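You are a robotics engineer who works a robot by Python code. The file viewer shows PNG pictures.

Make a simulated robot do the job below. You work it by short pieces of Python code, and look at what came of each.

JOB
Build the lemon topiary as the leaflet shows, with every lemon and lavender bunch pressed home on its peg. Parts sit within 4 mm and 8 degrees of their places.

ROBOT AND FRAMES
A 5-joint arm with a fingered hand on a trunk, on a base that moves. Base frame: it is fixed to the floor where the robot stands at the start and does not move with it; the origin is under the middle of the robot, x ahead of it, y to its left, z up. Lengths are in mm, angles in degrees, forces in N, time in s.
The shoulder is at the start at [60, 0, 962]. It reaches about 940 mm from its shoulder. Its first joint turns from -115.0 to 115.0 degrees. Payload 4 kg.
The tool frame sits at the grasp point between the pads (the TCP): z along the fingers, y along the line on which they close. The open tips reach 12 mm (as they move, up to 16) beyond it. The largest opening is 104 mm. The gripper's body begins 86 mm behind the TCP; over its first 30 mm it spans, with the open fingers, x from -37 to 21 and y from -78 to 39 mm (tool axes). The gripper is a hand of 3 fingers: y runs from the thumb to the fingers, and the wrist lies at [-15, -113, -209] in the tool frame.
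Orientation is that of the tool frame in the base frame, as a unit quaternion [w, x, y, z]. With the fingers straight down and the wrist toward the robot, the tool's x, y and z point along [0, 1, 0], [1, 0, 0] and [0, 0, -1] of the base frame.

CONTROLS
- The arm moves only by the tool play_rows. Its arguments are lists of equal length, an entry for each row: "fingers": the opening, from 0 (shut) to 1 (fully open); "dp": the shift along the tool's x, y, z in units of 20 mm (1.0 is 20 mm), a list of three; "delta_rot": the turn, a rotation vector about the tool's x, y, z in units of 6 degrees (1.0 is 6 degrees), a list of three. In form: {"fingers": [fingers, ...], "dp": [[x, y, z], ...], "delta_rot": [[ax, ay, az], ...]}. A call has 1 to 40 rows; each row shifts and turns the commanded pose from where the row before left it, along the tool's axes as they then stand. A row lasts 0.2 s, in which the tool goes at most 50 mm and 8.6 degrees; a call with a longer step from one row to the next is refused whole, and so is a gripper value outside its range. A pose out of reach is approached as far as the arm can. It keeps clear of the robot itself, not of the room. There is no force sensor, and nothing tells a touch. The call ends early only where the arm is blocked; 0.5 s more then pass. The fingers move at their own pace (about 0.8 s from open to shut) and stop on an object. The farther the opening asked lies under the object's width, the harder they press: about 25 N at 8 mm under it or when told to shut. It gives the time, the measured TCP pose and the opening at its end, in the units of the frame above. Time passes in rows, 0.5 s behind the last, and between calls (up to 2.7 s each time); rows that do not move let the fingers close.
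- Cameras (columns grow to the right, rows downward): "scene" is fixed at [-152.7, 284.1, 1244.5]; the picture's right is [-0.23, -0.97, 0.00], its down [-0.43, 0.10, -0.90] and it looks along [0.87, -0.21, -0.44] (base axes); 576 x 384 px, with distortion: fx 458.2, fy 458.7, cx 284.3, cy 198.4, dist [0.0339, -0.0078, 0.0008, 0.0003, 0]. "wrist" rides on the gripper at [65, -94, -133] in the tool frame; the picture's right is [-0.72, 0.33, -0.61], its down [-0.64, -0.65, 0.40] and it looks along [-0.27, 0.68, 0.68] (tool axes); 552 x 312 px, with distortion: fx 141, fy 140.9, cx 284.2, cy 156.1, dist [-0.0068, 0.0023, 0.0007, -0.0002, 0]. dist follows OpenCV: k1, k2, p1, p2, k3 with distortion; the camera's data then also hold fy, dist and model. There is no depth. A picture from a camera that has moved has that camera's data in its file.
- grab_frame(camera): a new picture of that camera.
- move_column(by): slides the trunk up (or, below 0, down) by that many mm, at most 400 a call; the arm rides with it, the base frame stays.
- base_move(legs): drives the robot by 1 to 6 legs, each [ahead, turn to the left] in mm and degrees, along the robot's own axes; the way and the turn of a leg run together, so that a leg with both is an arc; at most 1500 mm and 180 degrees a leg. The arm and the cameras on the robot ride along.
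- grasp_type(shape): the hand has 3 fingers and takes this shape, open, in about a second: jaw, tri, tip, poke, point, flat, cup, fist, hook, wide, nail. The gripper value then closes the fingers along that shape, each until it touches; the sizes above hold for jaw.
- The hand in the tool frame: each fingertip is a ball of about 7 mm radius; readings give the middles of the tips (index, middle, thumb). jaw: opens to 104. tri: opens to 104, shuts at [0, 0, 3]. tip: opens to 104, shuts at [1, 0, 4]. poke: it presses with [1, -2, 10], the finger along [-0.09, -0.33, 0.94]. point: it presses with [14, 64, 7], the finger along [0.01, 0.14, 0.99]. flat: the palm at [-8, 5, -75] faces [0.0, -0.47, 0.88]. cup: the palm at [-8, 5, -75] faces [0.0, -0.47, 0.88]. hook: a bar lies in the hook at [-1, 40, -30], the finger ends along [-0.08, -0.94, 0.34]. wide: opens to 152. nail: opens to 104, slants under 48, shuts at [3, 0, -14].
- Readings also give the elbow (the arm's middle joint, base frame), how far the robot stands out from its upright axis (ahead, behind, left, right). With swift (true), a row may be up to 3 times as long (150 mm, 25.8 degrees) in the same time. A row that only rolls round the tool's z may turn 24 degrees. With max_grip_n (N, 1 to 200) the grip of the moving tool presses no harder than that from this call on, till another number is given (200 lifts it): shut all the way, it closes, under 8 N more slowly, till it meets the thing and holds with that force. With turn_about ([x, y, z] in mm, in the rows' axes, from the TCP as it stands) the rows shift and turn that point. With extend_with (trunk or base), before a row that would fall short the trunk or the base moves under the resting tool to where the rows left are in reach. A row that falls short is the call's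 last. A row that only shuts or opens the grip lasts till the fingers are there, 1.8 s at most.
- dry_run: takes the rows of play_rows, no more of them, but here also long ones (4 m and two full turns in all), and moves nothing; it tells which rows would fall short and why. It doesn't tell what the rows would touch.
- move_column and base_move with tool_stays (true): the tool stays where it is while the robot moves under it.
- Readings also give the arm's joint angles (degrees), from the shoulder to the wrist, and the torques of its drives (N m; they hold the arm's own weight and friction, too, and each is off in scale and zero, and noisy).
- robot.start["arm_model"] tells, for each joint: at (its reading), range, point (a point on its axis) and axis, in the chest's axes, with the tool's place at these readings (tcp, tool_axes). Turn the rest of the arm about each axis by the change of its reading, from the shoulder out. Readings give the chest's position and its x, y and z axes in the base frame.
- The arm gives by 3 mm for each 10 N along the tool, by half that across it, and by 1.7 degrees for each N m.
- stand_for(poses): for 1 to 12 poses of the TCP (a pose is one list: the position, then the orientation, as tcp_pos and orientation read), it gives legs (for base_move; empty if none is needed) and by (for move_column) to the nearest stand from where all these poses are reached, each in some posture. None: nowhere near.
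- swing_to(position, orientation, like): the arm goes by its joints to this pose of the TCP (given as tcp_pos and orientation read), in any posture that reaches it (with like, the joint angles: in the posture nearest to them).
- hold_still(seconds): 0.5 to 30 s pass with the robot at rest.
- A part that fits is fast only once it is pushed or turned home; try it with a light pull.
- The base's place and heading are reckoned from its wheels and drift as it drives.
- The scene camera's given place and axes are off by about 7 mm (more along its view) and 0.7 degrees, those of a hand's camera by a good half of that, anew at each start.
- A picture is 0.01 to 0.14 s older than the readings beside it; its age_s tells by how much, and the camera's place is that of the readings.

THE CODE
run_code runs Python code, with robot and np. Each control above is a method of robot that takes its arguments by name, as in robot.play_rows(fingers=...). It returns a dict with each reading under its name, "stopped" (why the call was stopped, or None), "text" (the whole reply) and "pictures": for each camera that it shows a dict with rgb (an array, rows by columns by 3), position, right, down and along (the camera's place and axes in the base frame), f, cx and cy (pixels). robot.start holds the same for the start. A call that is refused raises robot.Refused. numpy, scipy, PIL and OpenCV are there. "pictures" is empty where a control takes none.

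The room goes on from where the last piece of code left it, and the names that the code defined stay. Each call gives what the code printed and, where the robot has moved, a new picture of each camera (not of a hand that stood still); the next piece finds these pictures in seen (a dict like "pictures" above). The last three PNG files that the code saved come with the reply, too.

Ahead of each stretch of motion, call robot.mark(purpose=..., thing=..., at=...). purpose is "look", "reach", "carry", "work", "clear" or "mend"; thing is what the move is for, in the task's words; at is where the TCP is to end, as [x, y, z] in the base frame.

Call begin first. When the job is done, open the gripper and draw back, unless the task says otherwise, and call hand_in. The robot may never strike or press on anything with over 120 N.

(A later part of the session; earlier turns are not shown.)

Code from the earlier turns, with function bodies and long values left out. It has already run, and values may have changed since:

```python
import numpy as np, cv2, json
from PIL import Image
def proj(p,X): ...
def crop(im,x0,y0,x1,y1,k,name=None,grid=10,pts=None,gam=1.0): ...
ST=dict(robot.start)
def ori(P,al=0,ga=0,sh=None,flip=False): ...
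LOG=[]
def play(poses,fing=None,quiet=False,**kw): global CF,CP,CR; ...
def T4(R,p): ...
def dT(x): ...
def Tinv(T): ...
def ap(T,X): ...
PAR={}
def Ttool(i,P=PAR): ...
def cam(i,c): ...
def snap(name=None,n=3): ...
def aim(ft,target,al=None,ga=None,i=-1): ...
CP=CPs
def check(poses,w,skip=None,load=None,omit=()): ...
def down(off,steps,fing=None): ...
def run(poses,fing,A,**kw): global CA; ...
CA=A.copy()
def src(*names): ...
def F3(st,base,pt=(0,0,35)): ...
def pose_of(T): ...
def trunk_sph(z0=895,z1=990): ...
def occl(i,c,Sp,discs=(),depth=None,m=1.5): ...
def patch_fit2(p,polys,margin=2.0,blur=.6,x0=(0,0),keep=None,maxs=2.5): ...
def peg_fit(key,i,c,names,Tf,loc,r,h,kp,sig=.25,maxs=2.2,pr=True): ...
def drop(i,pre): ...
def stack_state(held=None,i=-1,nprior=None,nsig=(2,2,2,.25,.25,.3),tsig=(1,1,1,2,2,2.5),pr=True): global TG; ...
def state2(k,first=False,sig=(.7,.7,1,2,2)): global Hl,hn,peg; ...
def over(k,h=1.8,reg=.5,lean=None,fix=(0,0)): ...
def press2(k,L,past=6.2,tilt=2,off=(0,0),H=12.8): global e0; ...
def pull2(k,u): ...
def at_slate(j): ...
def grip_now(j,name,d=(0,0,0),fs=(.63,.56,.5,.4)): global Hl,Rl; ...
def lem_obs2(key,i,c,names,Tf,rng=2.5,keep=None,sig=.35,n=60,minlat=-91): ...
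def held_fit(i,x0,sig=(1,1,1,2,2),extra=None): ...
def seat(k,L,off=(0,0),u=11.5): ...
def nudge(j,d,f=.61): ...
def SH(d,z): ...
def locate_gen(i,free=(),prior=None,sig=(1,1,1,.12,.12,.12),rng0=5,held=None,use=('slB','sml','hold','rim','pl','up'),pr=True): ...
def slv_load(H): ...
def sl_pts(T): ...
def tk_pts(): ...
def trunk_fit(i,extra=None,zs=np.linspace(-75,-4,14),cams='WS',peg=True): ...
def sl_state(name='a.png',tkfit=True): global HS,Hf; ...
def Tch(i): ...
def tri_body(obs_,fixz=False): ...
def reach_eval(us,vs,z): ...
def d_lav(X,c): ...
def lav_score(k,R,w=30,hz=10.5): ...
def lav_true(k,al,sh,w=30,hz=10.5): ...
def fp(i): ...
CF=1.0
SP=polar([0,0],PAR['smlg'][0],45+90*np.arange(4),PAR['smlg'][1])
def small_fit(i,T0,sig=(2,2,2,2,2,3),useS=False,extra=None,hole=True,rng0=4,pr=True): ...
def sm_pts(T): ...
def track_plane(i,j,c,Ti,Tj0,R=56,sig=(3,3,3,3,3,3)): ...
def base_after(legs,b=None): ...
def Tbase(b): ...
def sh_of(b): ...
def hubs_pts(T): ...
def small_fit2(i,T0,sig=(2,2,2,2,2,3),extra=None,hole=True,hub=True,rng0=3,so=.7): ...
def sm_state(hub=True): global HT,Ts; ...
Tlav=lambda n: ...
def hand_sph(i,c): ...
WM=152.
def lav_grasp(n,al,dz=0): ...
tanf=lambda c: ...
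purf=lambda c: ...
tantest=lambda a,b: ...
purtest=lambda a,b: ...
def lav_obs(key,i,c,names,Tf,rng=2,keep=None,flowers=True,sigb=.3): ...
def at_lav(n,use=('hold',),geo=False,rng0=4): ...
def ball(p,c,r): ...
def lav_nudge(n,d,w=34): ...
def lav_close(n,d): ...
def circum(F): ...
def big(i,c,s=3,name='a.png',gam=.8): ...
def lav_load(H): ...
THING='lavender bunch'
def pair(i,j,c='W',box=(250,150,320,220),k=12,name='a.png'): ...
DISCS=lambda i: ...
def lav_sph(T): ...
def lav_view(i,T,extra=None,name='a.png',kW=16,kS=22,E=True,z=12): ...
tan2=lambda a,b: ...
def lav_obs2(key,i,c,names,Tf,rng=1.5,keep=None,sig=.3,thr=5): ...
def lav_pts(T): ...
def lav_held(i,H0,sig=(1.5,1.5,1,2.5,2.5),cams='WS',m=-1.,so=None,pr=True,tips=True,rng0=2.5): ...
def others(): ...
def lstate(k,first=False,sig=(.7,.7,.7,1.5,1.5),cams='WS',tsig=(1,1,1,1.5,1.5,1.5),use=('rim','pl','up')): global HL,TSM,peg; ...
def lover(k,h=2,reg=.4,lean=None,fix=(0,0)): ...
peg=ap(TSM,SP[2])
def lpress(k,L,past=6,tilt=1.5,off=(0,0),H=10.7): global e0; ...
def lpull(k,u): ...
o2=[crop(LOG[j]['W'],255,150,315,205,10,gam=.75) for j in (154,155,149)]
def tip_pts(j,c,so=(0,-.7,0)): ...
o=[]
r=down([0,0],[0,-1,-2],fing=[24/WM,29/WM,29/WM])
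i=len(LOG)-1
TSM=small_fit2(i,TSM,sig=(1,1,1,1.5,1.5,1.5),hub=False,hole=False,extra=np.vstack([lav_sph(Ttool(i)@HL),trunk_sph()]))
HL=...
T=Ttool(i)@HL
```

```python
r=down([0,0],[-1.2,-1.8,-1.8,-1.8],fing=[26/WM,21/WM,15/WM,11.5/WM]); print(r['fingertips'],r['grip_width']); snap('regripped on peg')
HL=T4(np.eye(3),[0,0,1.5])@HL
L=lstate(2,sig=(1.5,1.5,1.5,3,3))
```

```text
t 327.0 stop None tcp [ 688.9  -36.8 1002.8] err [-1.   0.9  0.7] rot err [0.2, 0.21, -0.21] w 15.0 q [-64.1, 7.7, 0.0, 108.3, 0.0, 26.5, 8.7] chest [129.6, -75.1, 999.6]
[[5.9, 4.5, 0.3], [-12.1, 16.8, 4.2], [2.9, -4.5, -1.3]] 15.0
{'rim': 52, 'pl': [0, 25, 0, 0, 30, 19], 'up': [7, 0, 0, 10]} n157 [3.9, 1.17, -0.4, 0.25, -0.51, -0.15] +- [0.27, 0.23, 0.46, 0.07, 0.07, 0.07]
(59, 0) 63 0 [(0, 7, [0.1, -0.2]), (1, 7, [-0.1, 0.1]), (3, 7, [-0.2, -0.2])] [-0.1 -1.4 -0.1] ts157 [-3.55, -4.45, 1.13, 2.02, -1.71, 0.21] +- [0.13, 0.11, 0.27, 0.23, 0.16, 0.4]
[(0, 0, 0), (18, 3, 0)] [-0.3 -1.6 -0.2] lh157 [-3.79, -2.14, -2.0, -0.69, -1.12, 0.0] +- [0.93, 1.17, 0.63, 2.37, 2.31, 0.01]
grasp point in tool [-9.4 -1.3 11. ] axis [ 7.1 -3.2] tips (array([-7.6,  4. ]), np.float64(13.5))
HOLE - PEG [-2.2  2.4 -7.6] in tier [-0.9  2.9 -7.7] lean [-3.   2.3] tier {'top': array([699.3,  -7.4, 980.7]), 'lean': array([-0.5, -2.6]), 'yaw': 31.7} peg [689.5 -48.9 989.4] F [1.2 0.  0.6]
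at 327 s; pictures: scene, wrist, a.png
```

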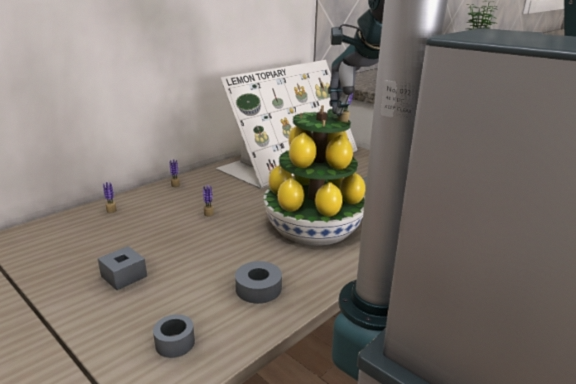

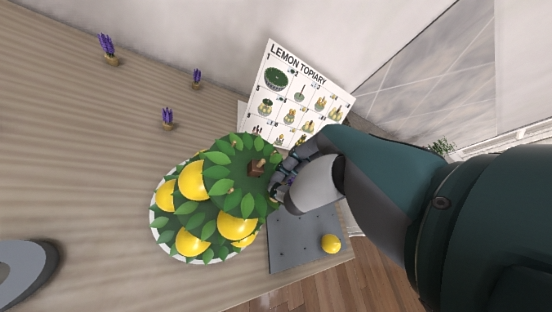

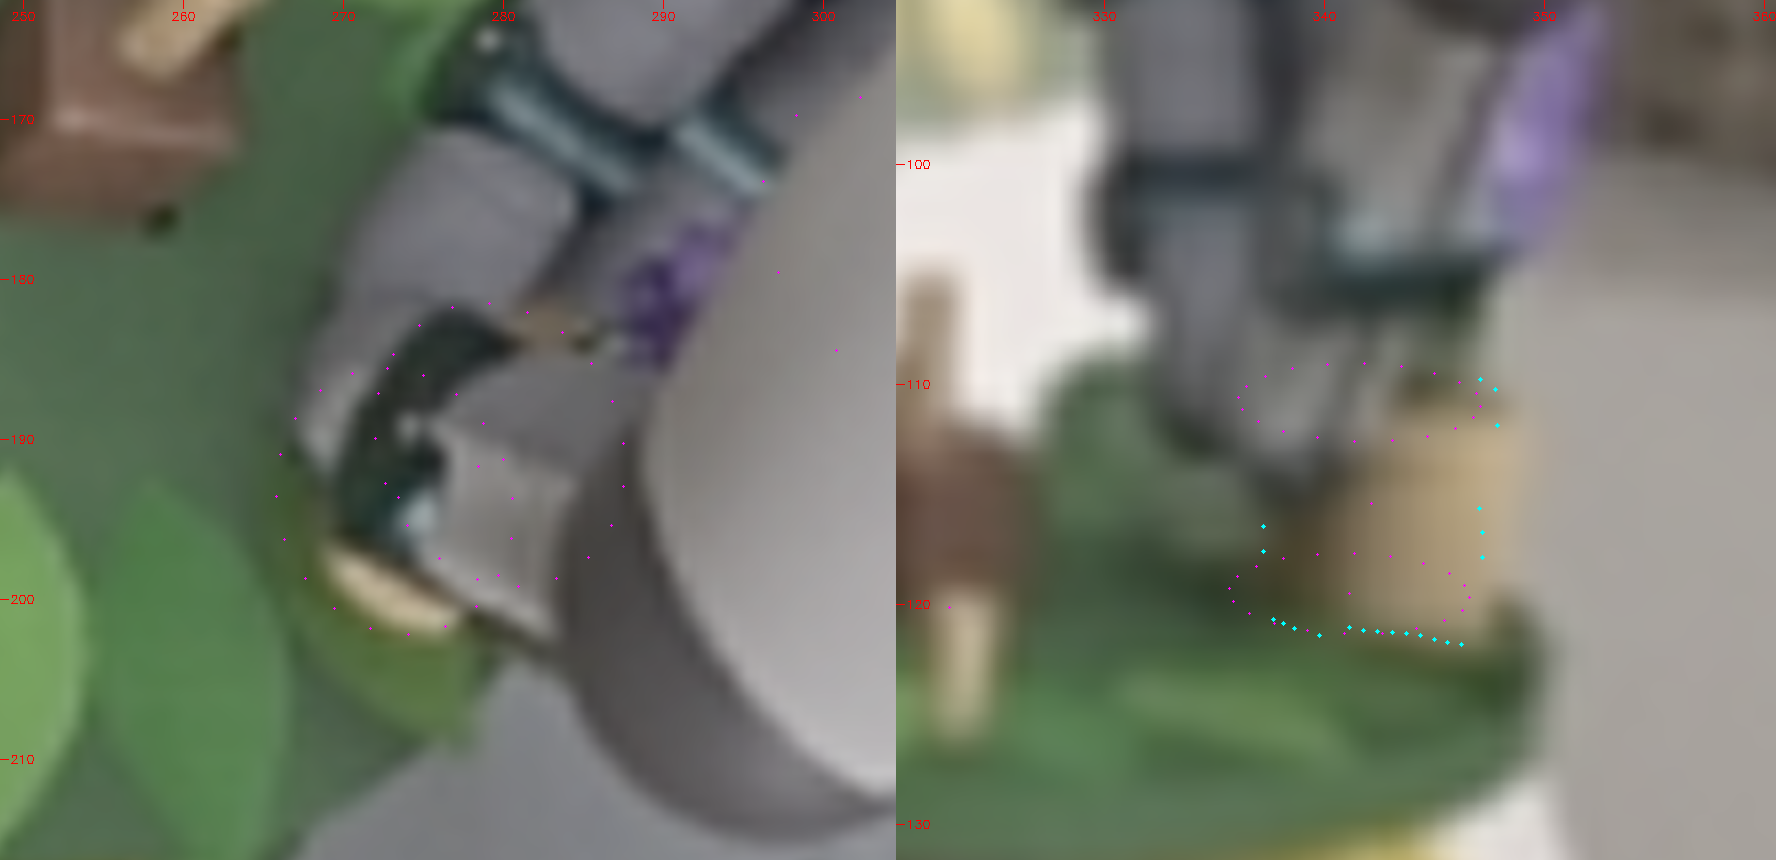

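```python
r=down([0,0],[0,0,0],fing=[20/WM,29/WM,32/WM]); print(r['fingertips']); snap('loosened on peg 2')
def lfree(k,z0=8.5,use=('rim','pl'),first=False,tsig=(3,3,1,2,2,2),rng0=4):
    global HL,TSM,peg
    i=len(LOG)-1; Tl=lambda:TSM@T4(np.eye(3),SP[k]-[0,0,z0])
    locate_gen(i,prior=np.zeros(6) if first else PAR['n%d'%(i-1)].copy(),sig=(2.5,2.5,2,.25,.25,.3) if first else (1,1,1,.08,.08,.08),use=use,held=lambda i:np.vstack([lav_sph(Tl())]+others()))
    TSM=small_fit2(i,TSM,sig=tsig,hub=False,hole=False,rng0=rng0,extra=np.vstack([lav_sph(Tl()),trunk_sph()]+others()))
    HL=Tinv(Ttool(i))@Tl()
    for it in range(2): HL=lav_held(i,HL,sig=(1,1,2.5,3,3),m=-2,pr=it==1)
    T=Ttool(i)@HL; peg=ap(TSM,SP[k]); L=ap(Tinv(TSM),T[:3,3])-SP[k]; print('in tier',L,'lean',np.degrees(T[:2,2]),pose_of(TSM)); return L
TSM=T4(np.eye(3),[0,3,0])@TSM
L=lfree(2)
```

```text
t 328.4 stop None tcp [ 688.8  -37.  1002.4] err [-1.1  0.7  0.3] rot err [0.2, 0.21, -0.19] w 32.0 q [-64.1, 7.8, 0.0, 108.3, 0.0, 26.5, 8.7] chest [129.6, -75.2, 999.6]
[[6.0, 23.4, 3.5], [-10.9, 22.8, 4.3], [0.4, -24.0, 3.0]]
{'rim': 54, 'pl': [0, 25, 0, 0, 30, 22]} n158 [3.81, 0.97, -0.25, 0.2, -0.52, -0.2] +- [0.27, 0.26, 0.47, 0.07, 0.07, 0.07]
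(55, 0) 65 0 [(0, 7, [-0.1, -0.1]), (1, 7, [0.2, 0.4])] [-0.1 -1.2 -0.1] ts158 [1.9, 2.49, -0.71, -2.2, 1.77, -0.06] +- [0.15, 0.11, 0.32, 0.21, 0.16, 0.46]
[(25, 4, 10), (16, 2, 8)] [-0.1 -1.3  0. ] lh158 [-0.08, 0.15, 0.15, -0.88, -0.53, -0.0] +- [0.24, 0.38, 0.54, 1.85, 1.36, 0.01]
grasp point in tool [-5.   1.6 10.1] axis [ 7.3 -2.1] tips (array([-1.6,  0.3]), np.float64(24.4))
in tier [-0.3 -0.1 -8.5] lean [-1.9  2.4] {'top': array([699.6,  -1.2, 980.1]), 'lean': array([-0.1,  0.2]), 'yaw': 31.7}
at 328 s; pictures: scene, wrist, a.png
```

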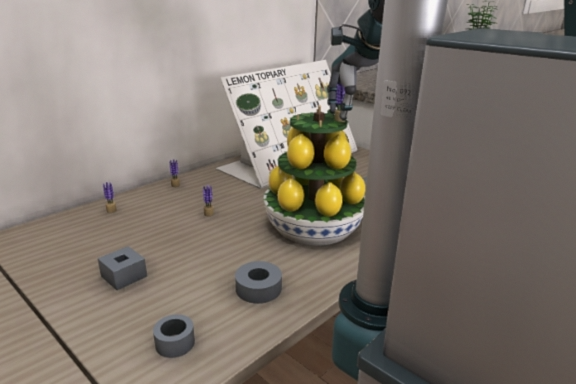

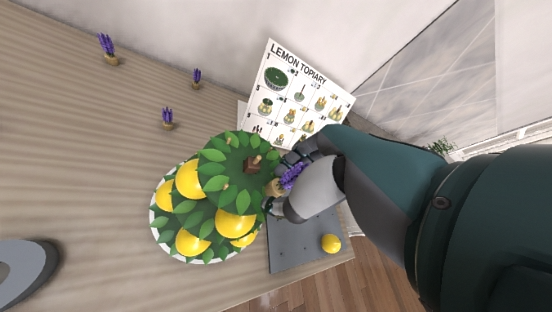

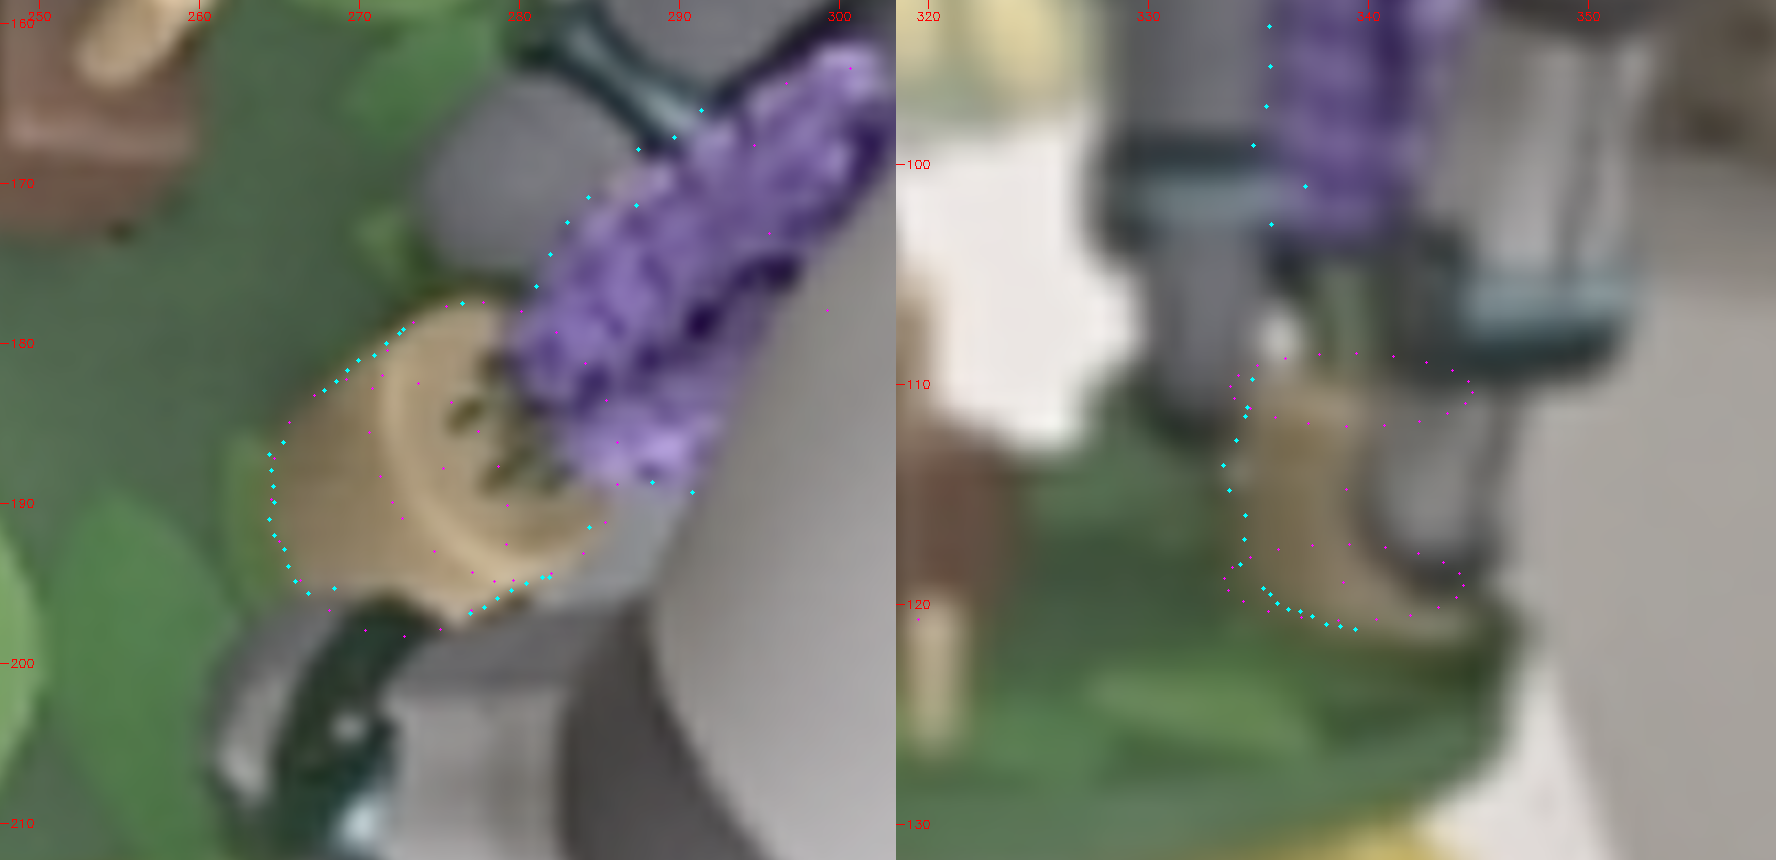

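```python
for j in range(144,len(LOG)):
    s=LOG[j]['st']; print(j,LOG[j]['name'],s['t'],s['grip_width'],s['fingertips'],s['shape'])
print(ST['text'])
for j in range(len(LOG)):
    s=LOG[j]['st']
    if s.get('shape')=='tip': print(j,LOG[j]['name'],s['grip_width'],s['fingertips'])
o=[crop(LOG[j]['W'],255,150,315,215,10,gam=.75) for j in (145,146,147)]
Image.fromarray(np.hstack(o)).save('b.png')
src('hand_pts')
```

```text
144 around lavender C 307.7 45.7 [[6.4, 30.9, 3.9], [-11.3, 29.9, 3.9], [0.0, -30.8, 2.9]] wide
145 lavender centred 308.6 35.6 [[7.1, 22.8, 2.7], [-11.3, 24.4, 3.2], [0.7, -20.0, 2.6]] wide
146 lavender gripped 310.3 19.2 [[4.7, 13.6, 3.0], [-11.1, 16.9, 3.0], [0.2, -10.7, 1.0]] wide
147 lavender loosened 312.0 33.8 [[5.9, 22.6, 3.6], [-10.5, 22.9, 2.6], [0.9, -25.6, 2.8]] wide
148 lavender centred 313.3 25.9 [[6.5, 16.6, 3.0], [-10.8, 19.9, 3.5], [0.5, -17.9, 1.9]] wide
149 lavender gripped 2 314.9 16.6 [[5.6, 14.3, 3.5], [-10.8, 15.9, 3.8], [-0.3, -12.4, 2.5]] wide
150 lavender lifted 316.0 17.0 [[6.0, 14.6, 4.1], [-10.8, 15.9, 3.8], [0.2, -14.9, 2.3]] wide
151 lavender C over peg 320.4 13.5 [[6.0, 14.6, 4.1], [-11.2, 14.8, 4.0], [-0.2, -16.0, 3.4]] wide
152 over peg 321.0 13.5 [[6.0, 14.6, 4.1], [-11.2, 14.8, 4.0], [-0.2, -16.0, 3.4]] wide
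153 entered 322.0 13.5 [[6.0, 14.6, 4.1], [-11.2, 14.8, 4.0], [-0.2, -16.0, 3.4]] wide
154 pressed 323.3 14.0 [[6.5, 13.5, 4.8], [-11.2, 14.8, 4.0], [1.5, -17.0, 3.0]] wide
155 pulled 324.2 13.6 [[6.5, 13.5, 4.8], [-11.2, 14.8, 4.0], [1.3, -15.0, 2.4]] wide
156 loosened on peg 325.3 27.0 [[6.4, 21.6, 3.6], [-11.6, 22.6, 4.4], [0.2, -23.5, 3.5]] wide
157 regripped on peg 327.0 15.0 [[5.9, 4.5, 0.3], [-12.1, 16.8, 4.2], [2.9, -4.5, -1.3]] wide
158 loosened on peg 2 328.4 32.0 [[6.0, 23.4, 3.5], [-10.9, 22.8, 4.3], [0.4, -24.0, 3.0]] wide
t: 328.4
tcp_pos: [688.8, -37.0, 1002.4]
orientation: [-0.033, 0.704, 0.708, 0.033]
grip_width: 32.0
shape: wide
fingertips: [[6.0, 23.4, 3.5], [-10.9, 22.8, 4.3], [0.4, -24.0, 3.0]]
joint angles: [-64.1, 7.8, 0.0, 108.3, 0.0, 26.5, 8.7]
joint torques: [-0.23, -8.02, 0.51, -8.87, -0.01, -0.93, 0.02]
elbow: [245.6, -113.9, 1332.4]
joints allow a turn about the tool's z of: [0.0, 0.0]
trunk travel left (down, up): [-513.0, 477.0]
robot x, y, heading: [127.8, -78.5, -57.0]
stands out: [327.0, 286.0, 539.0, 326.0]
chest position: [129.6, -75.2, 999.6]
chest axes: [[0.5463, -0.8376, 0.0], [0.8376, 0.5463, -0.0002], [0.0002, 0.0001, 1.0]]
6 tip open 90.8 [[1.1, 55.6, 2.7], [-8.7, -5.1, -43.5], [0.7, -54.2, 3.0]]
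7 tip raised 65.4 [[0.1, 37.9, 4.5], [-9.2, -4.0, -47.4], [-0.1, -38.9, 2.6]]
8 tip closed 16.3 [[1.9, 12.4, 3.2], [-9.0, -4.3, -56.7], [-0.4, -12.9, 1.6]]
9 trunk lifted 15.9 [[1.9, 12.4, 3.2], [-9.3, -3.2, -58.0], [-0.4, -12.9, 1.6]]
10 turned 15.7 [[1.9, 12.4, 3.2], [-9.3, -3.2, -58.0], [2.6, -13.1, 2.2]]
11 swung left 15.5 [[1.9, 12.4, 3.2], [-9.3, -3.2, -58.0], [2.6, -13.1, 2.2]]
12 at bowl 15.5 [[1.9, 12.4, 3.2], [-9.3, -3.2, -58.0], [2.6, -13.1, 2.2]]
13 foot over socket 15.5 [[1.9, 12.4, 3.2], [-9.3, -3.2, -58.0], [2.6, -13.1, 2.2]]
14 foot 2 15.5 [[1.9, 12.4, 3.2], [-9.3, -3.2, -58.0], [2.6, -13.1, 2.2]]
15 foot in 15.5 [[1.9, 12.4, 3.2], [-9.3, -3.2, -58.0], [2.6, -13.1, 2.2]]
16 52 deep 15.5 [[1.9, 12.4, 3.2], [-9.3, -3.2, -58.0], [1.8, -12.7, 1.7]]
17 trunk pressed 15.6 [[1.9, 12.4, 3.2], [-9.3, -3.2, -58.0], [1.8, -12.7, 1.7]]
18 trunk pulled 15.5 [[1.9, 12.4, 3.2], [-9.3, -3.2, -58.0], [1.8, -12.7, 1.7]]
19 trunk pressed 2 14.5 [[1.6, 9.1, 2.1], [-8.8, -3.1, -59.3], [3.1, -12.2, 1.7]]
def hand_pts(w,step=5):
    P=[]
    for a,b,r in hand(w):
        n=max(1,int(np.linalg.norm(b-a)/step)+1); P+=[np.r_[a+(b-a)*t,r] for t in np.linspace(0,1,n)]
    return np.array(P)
at 328 s; pictures: b.png
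```

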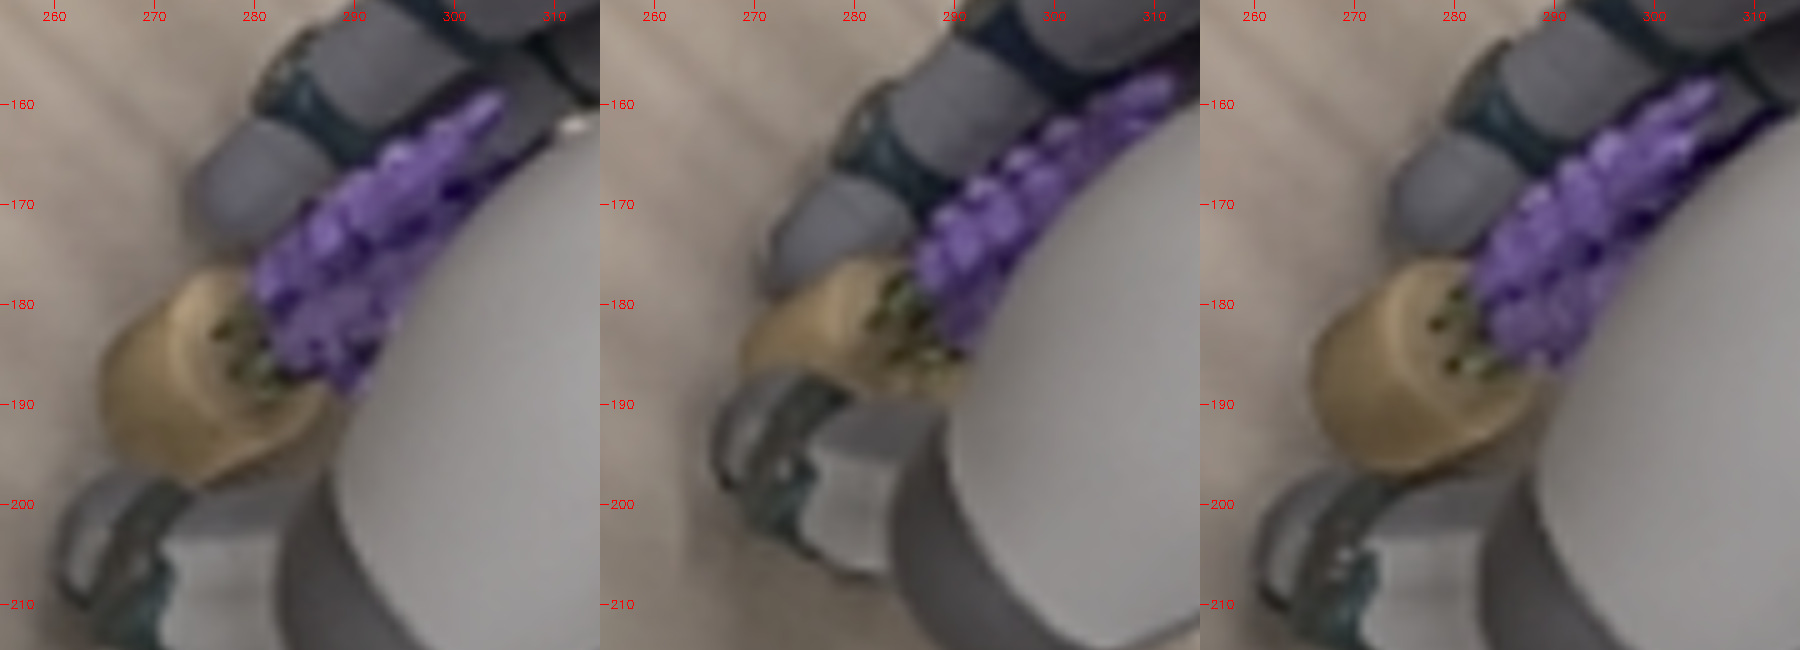

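```python
TCOR=np.array([-1.3,1.8,2.7])   # where the true tool origin lies in the camera-fitted tool frame
i=len(LOG)-1; Tl=Ttool(i)@HL
ft=np.array([-2.5,1.2,3.5])+TCOR; tgt=np.r_[ap(TSM,SP[2])[:2],Tl[2,3]+25.5]
w=aim(ft,tgt,0,0); print(w,w[0]-CP)
poses=[(CP+(w[0]-CP)*t,ori(CP+(w[0]-CP)*t,5*(1-t),0)) for t in(.4,.8,1,1,1,1)]
ww=[32,30,24,18,13,9]; print(check(poses,ww))
r=run(poses,[x/WM for x in ww],(0,0),max_grip_n=5); print(r['fingertips'],r['grip_width']); snap('around stems')
L=lfree(2,tsig=(1.5,1.5,1,2,2,2),rng0=3); print(ap(Tinv(Ttool(len(LOG)-1)),tgt),ft)
```

```text
(array([ 688.6,  -38.6, 1012.8]), 0, 0) [-1.3 -0.9 10.7]
{'trunk': 17, 'upper': 34, 'sl2': 54, 'top': 14}
t 331.4 stop None tcp [ 688.7  -37.3 1013.9] err [0.1 1.3 1.1] rot err [0.16, 0.01, -0.29] w 14.1 q [-64.6, 7.5, 0.0, 106.3, 0.0, 29.2, 0.4] chest [129.6, -75.2, 999.6]
[[6.7, 12.1, 3.0], [-10.5, 14.4, 4.1], [0.1, -13.1, 1.8]] 14.1
{'rim': 53, 'pl': [0, 26, 0, 0, 32, 23]} n159 [4.19, 1.04, -0.45, 0.16, -0.5, -0.26] +- [0.28, 0.27, 0.47, 0.07, 0.07, 0.07]
(57, 0) 63 0 [(0, 7, [0.1, 0.2]), (1, 7, [-0.1, 0.1])] [-0.2 -1.6  0.1] ts159 [0.04, 0.63, -0.1, -0.05, -0.02, 0.08] +- [0.17, 0.12, 0.34, 0.23, 0.17, 0.49]
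[(21, 2, 10), (29, 7, 8)] [-0.2 -1.6  0.1] lh159 [0.0, -0.01, -0.02, 0.0, 0.01, -0.0] +- [0.26, 0.34, 0.49, 1.48, 1.11, 0.01]
grasp point in tool [-4.5  2.5 22.7] axis [ 0.1 -0.3] tips (array([-3.5,  1.3]), np.float64(14.8))
in tier [-0.2 -0.2 -9.1] lean [-0.2  0.3] {'top': array([699.3,  -0.7, 980. ]), 'lean': array([-0.2,  0.2]), 'yaw': 31.8}
[-4.9  2.8  7. ] [-3.8  3.   6.2]
at 331 s; pictures: scene, wrist, a.png
```

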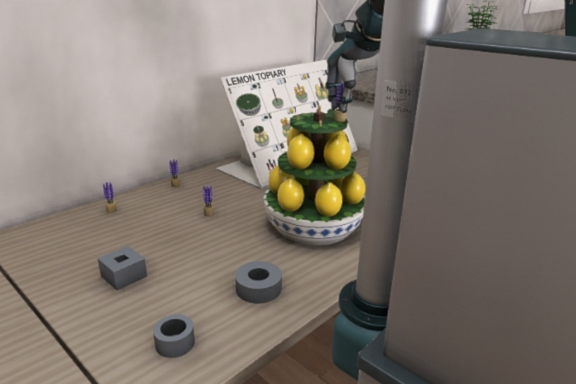

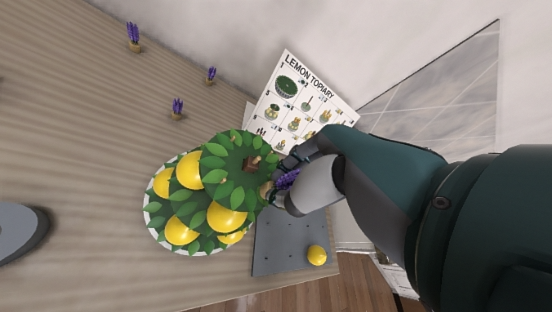

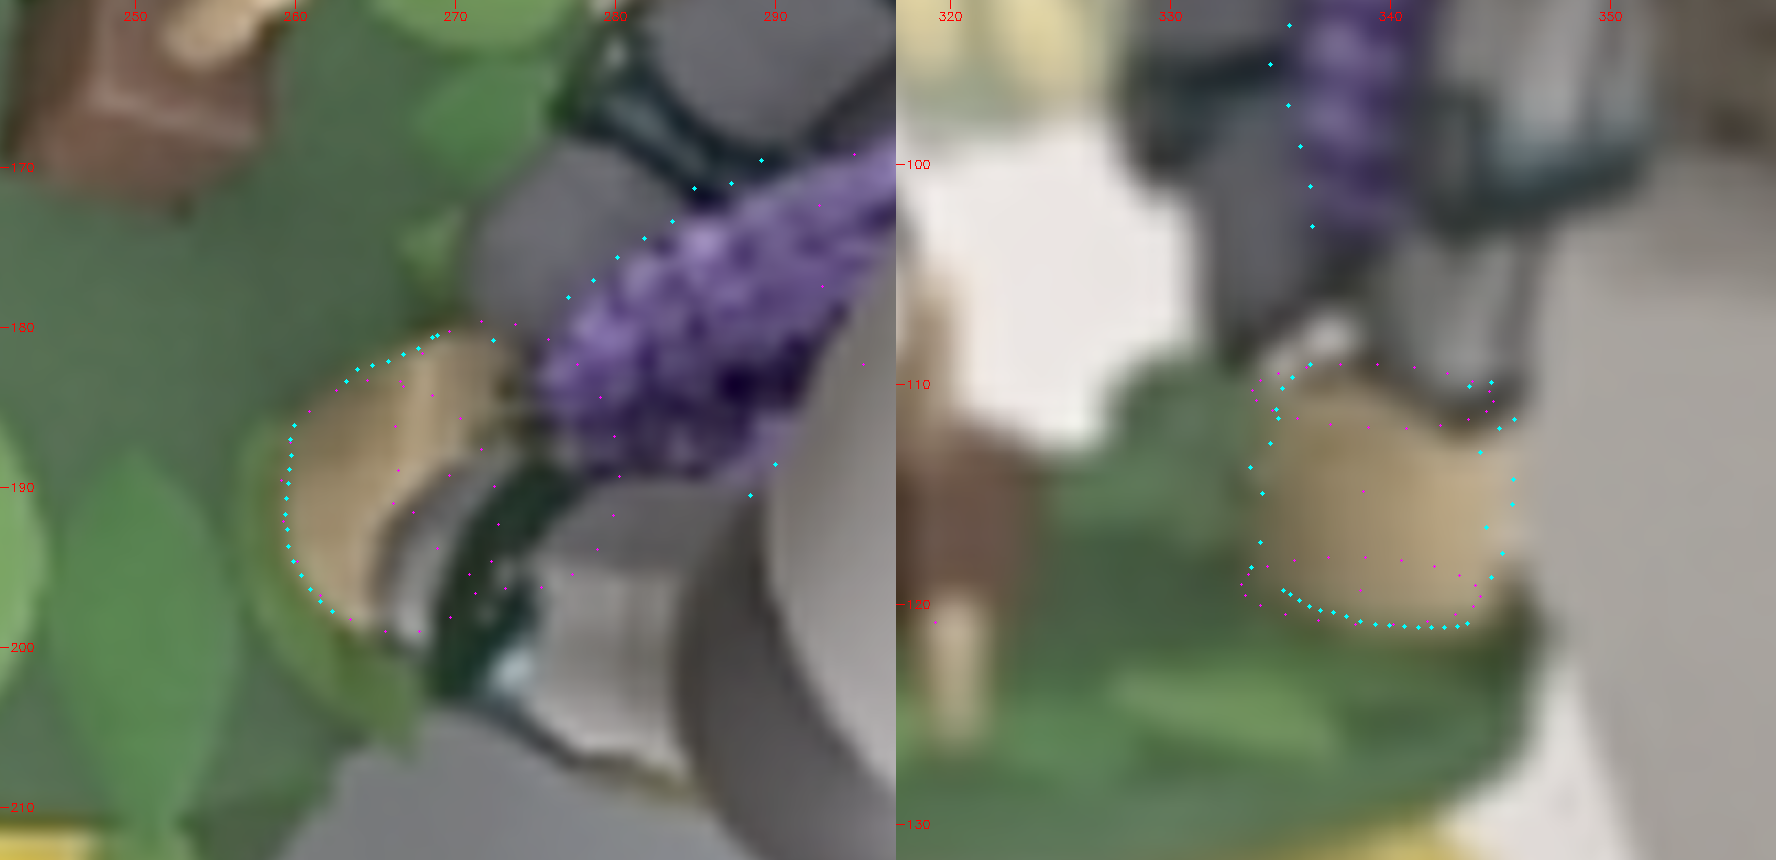

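```python
e0=(np.array(ST['tcp_pos'])-CP)[2]; base=np.array(ST['joint torques'])
robot.mark(purpose='work',thing=THING,at=(CP-[0,0,5.5]).round(1).tolist())
D=13.5; P0=CP.copy(); poses=[(P0-[0,0,d],ori(P0-[0,0,d],*CA)) for d in D*np.array([.25,.5,.7,.87,1])]
r=play(poses,CF,max_grip_n=8); snap('pressed on shoulder'); print('give',round((np.array(r['tcp_pos'])-CP)[2]-e0,1),r['fingertips'],'F',F3(ST,base,(0,0,5))[0])
L=lfree(2,z0=9.8,tsig=(1.5,1.5,1,2,2,2),rng0=3)
pair(-2,-1,'S',(285,80,355,150),12,'b.png')
```

```text
t 332.9 stop None tcp [ 689.1  -39.1 1006.5] err [ 0.5 -0.5  7.2] rot err [0.38, -0.79, -0.45] w 11.7 q [-64.5, 7.7, 0.0, 107.6, 0.0, 27.0, 0.4] chest [127.3, -74.1, 1000.1]
give 6.1 [[5.9, 9.8, 2.7], [-11.5, 12.7, 4.6], [0.3, -11.5, 1.4]] F [ 6.5 -1.4 12.8]
{'rim': 52, 'pl': [0, 26, 0, 0, 32, 23]} n160 [4.31, 0.91, -0.53, 0.12, -0.48, -0.33] +- [0.27, 0.26, 0.46, 0.07, 0.07, 0.07]
(57, 0) 64 0 [(0, 7, [-0.1, -0.5]), (1, 7, [-0.2, 0.2])] [-0.1 -1.2 -0.1] ts160 [-2.71, -1.49, 0.62, 1.47, -1.96, -0.19] +- [0.16, 0.11, 0.31, 0.23, 0.16, 0.48]
[(13, 0, 8), (30, 5, 8)] [-0.2 -1.5 -0.2] lh160 [0.37, -0.32, -0.43, 1.68, 1.62, 0.0] +- [0.3, 0.37, 0.49, 1.56, 1.17, 0.01]
grasp point in tool [-5.8  1.9 18.9] axis [-2.6  4.3] tips (array([-4.5,  1.1]), np.float64(13.5))
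in tier [  0.1  -0.2 -11. ] lean [ 3.9 -1.9] {'top': array([697.8,  -3.4, 980.7]), 'lean': array([-1.1, -2.1]), 'yaw': 31.6}
at 333 s; pictures: scene, wrist, a.png, b.png
```

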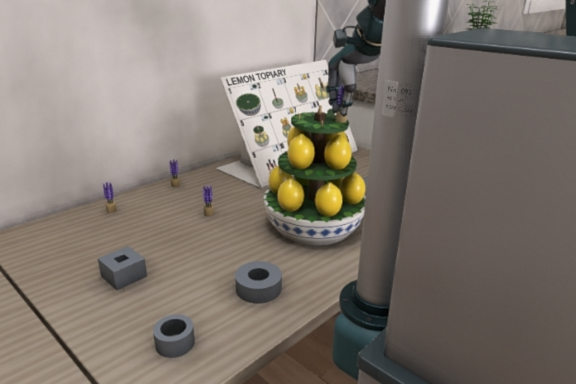

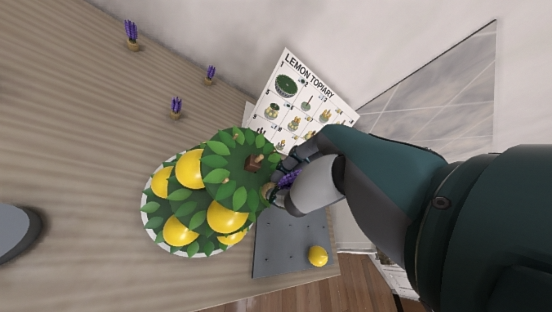

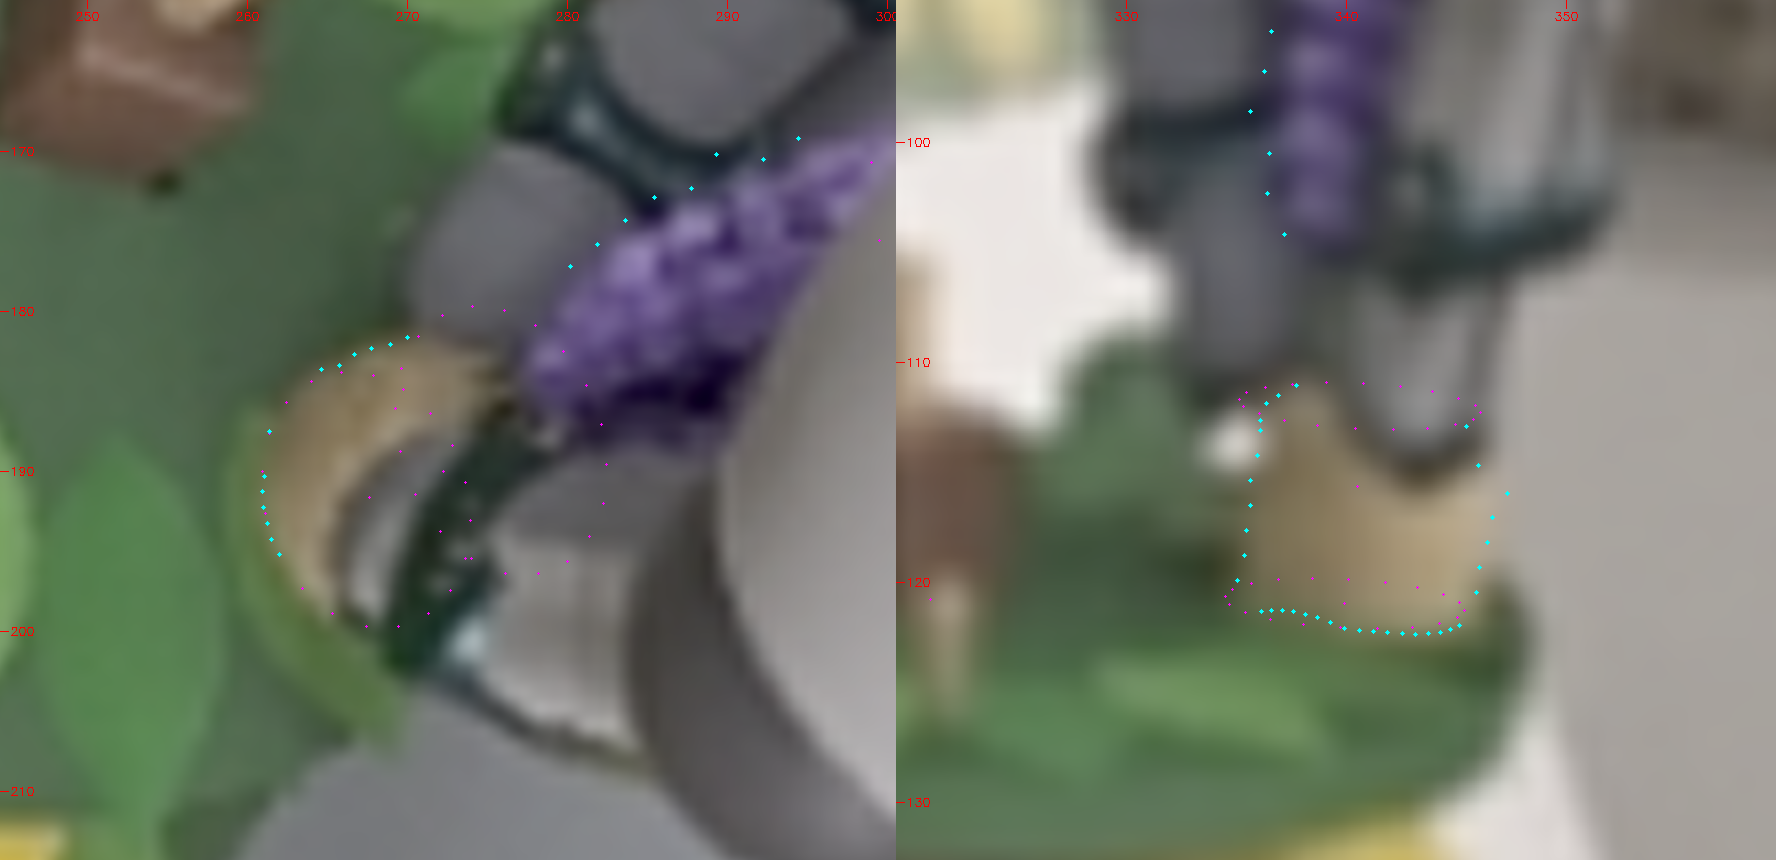

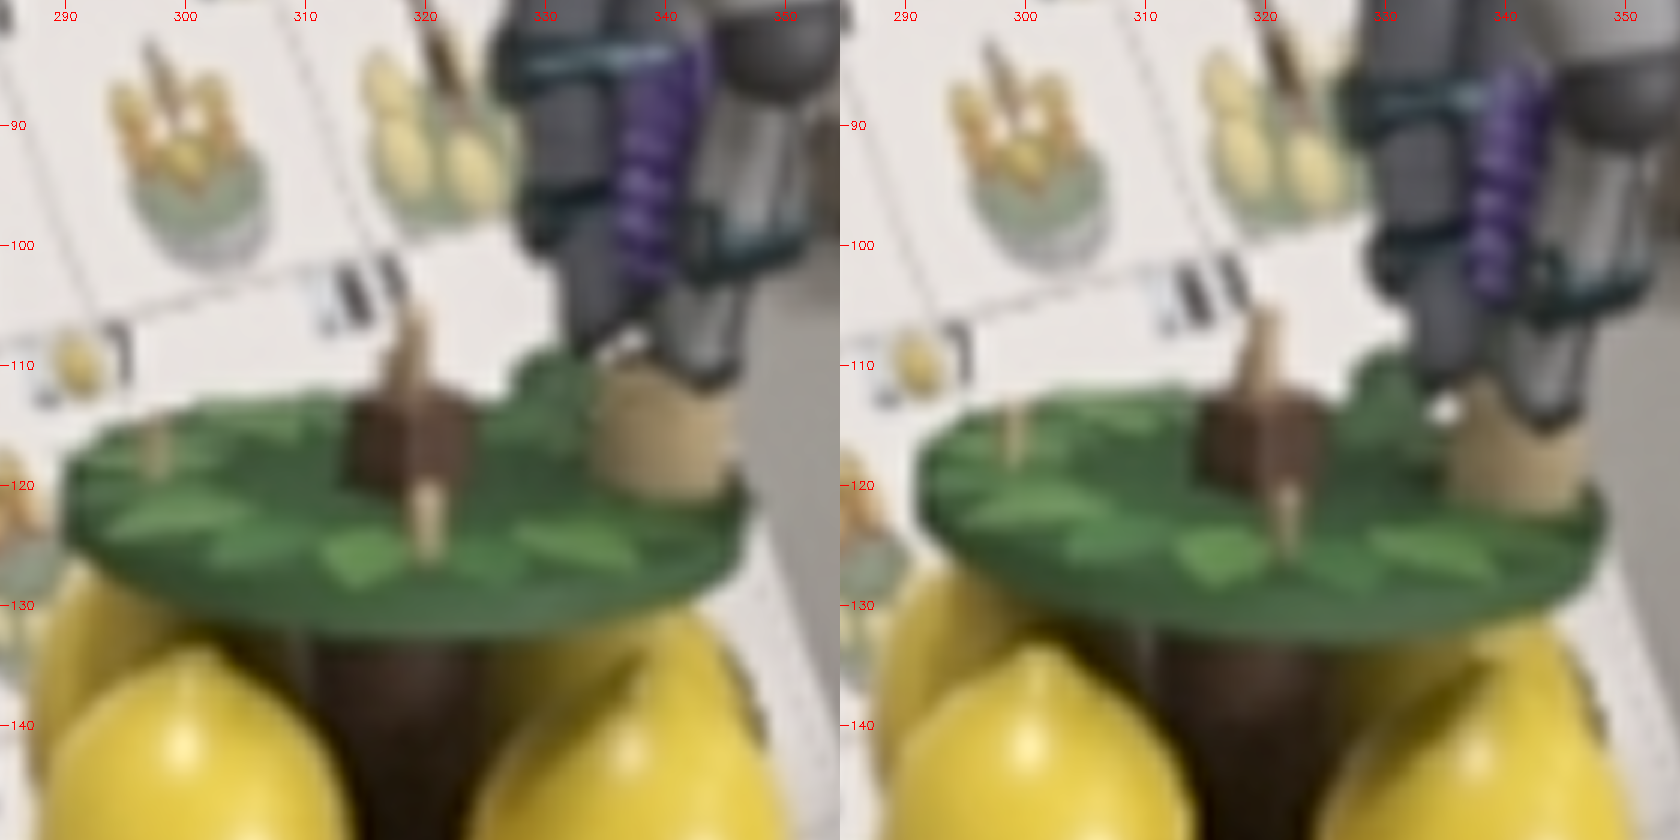

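```python
u=12; r=down([0,0],[-u*.4,-u*.75,-u]); snap('pulled'); print('give',round((np.array(r['tcp_pos'])-CP)[2]-e0,1),r['fingertips'],'F',F3(ST,base,(0,0,5))[0])
TSM=TSM@dT(np.array([1,1,0,-1.5,1.5,0]))
L=lfree(2,z0=9.8,tsig=(2,2,2,2.5,2.5,2),rng0=4)
pair(-2,-1,'S',(285,80,355,150),12,'b.png')
```

```text
t 334.0 stop None tcp [ 688.7  -37.1 1011.2] err [ 0.1  1.5 -0.1] rot err [0.25, -0.06, -0.22] w 9.9 q [-64.6, 7.5, 0.0, 106.7, 0.0, 28.7, 0.4] chest [128.0, -74.7, 1000.1]
give -1.2 [[5.8, 10.2, 4.6], [-10.8, 14.1, 5.4], [0.7, -11.2, 3.3]] F [ 0.6 -0.  -1.2]
{'rim': 56, 'pl': [0, 26, 0, 0, 32, 23]} n161 [4.52, 1.46, -0.41, 0.07, -0.47, -0.37] +- [0.27, 0.27, 0.45, 0.07, 0.07, 0.07]
(59, 0) 62 0 [(0, 7, [-0.1, -0.1]), (1, 7, [0.1, 0.2])] [-0.1 -1.6  0.1] ts161 [0.89, -1.09, 0.11, 1.13, 1.64, -1.2] +- [0.18, 0.11, 0.35, 0.23, 0.16, 0.49]
[(17, 0, 8), (27, 6, 8)] [ 0.  -1.1  0.1] lh161 [0.1, -0.11, -0.14, 0.32, 0.36, 0.0] +- [0.31, 0.35, 0.49, 1.45, 1.22, 0.01]
grasp point in tool [-5.8  2.6 20.5] axis [0.3 2.9] tips (array([-5. ,  1.5]), np.float64(13.9))
in tier [  0.2  -0.3 -10.5] lean [2.8 0.8] {'top': array([699.4,  -2.5, 980.8]), 'lean': array([ 1.4, -0.2]), 'yaw': 30.4}
at 334 s; pictures: scene, wrist, a.png, b.png
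```

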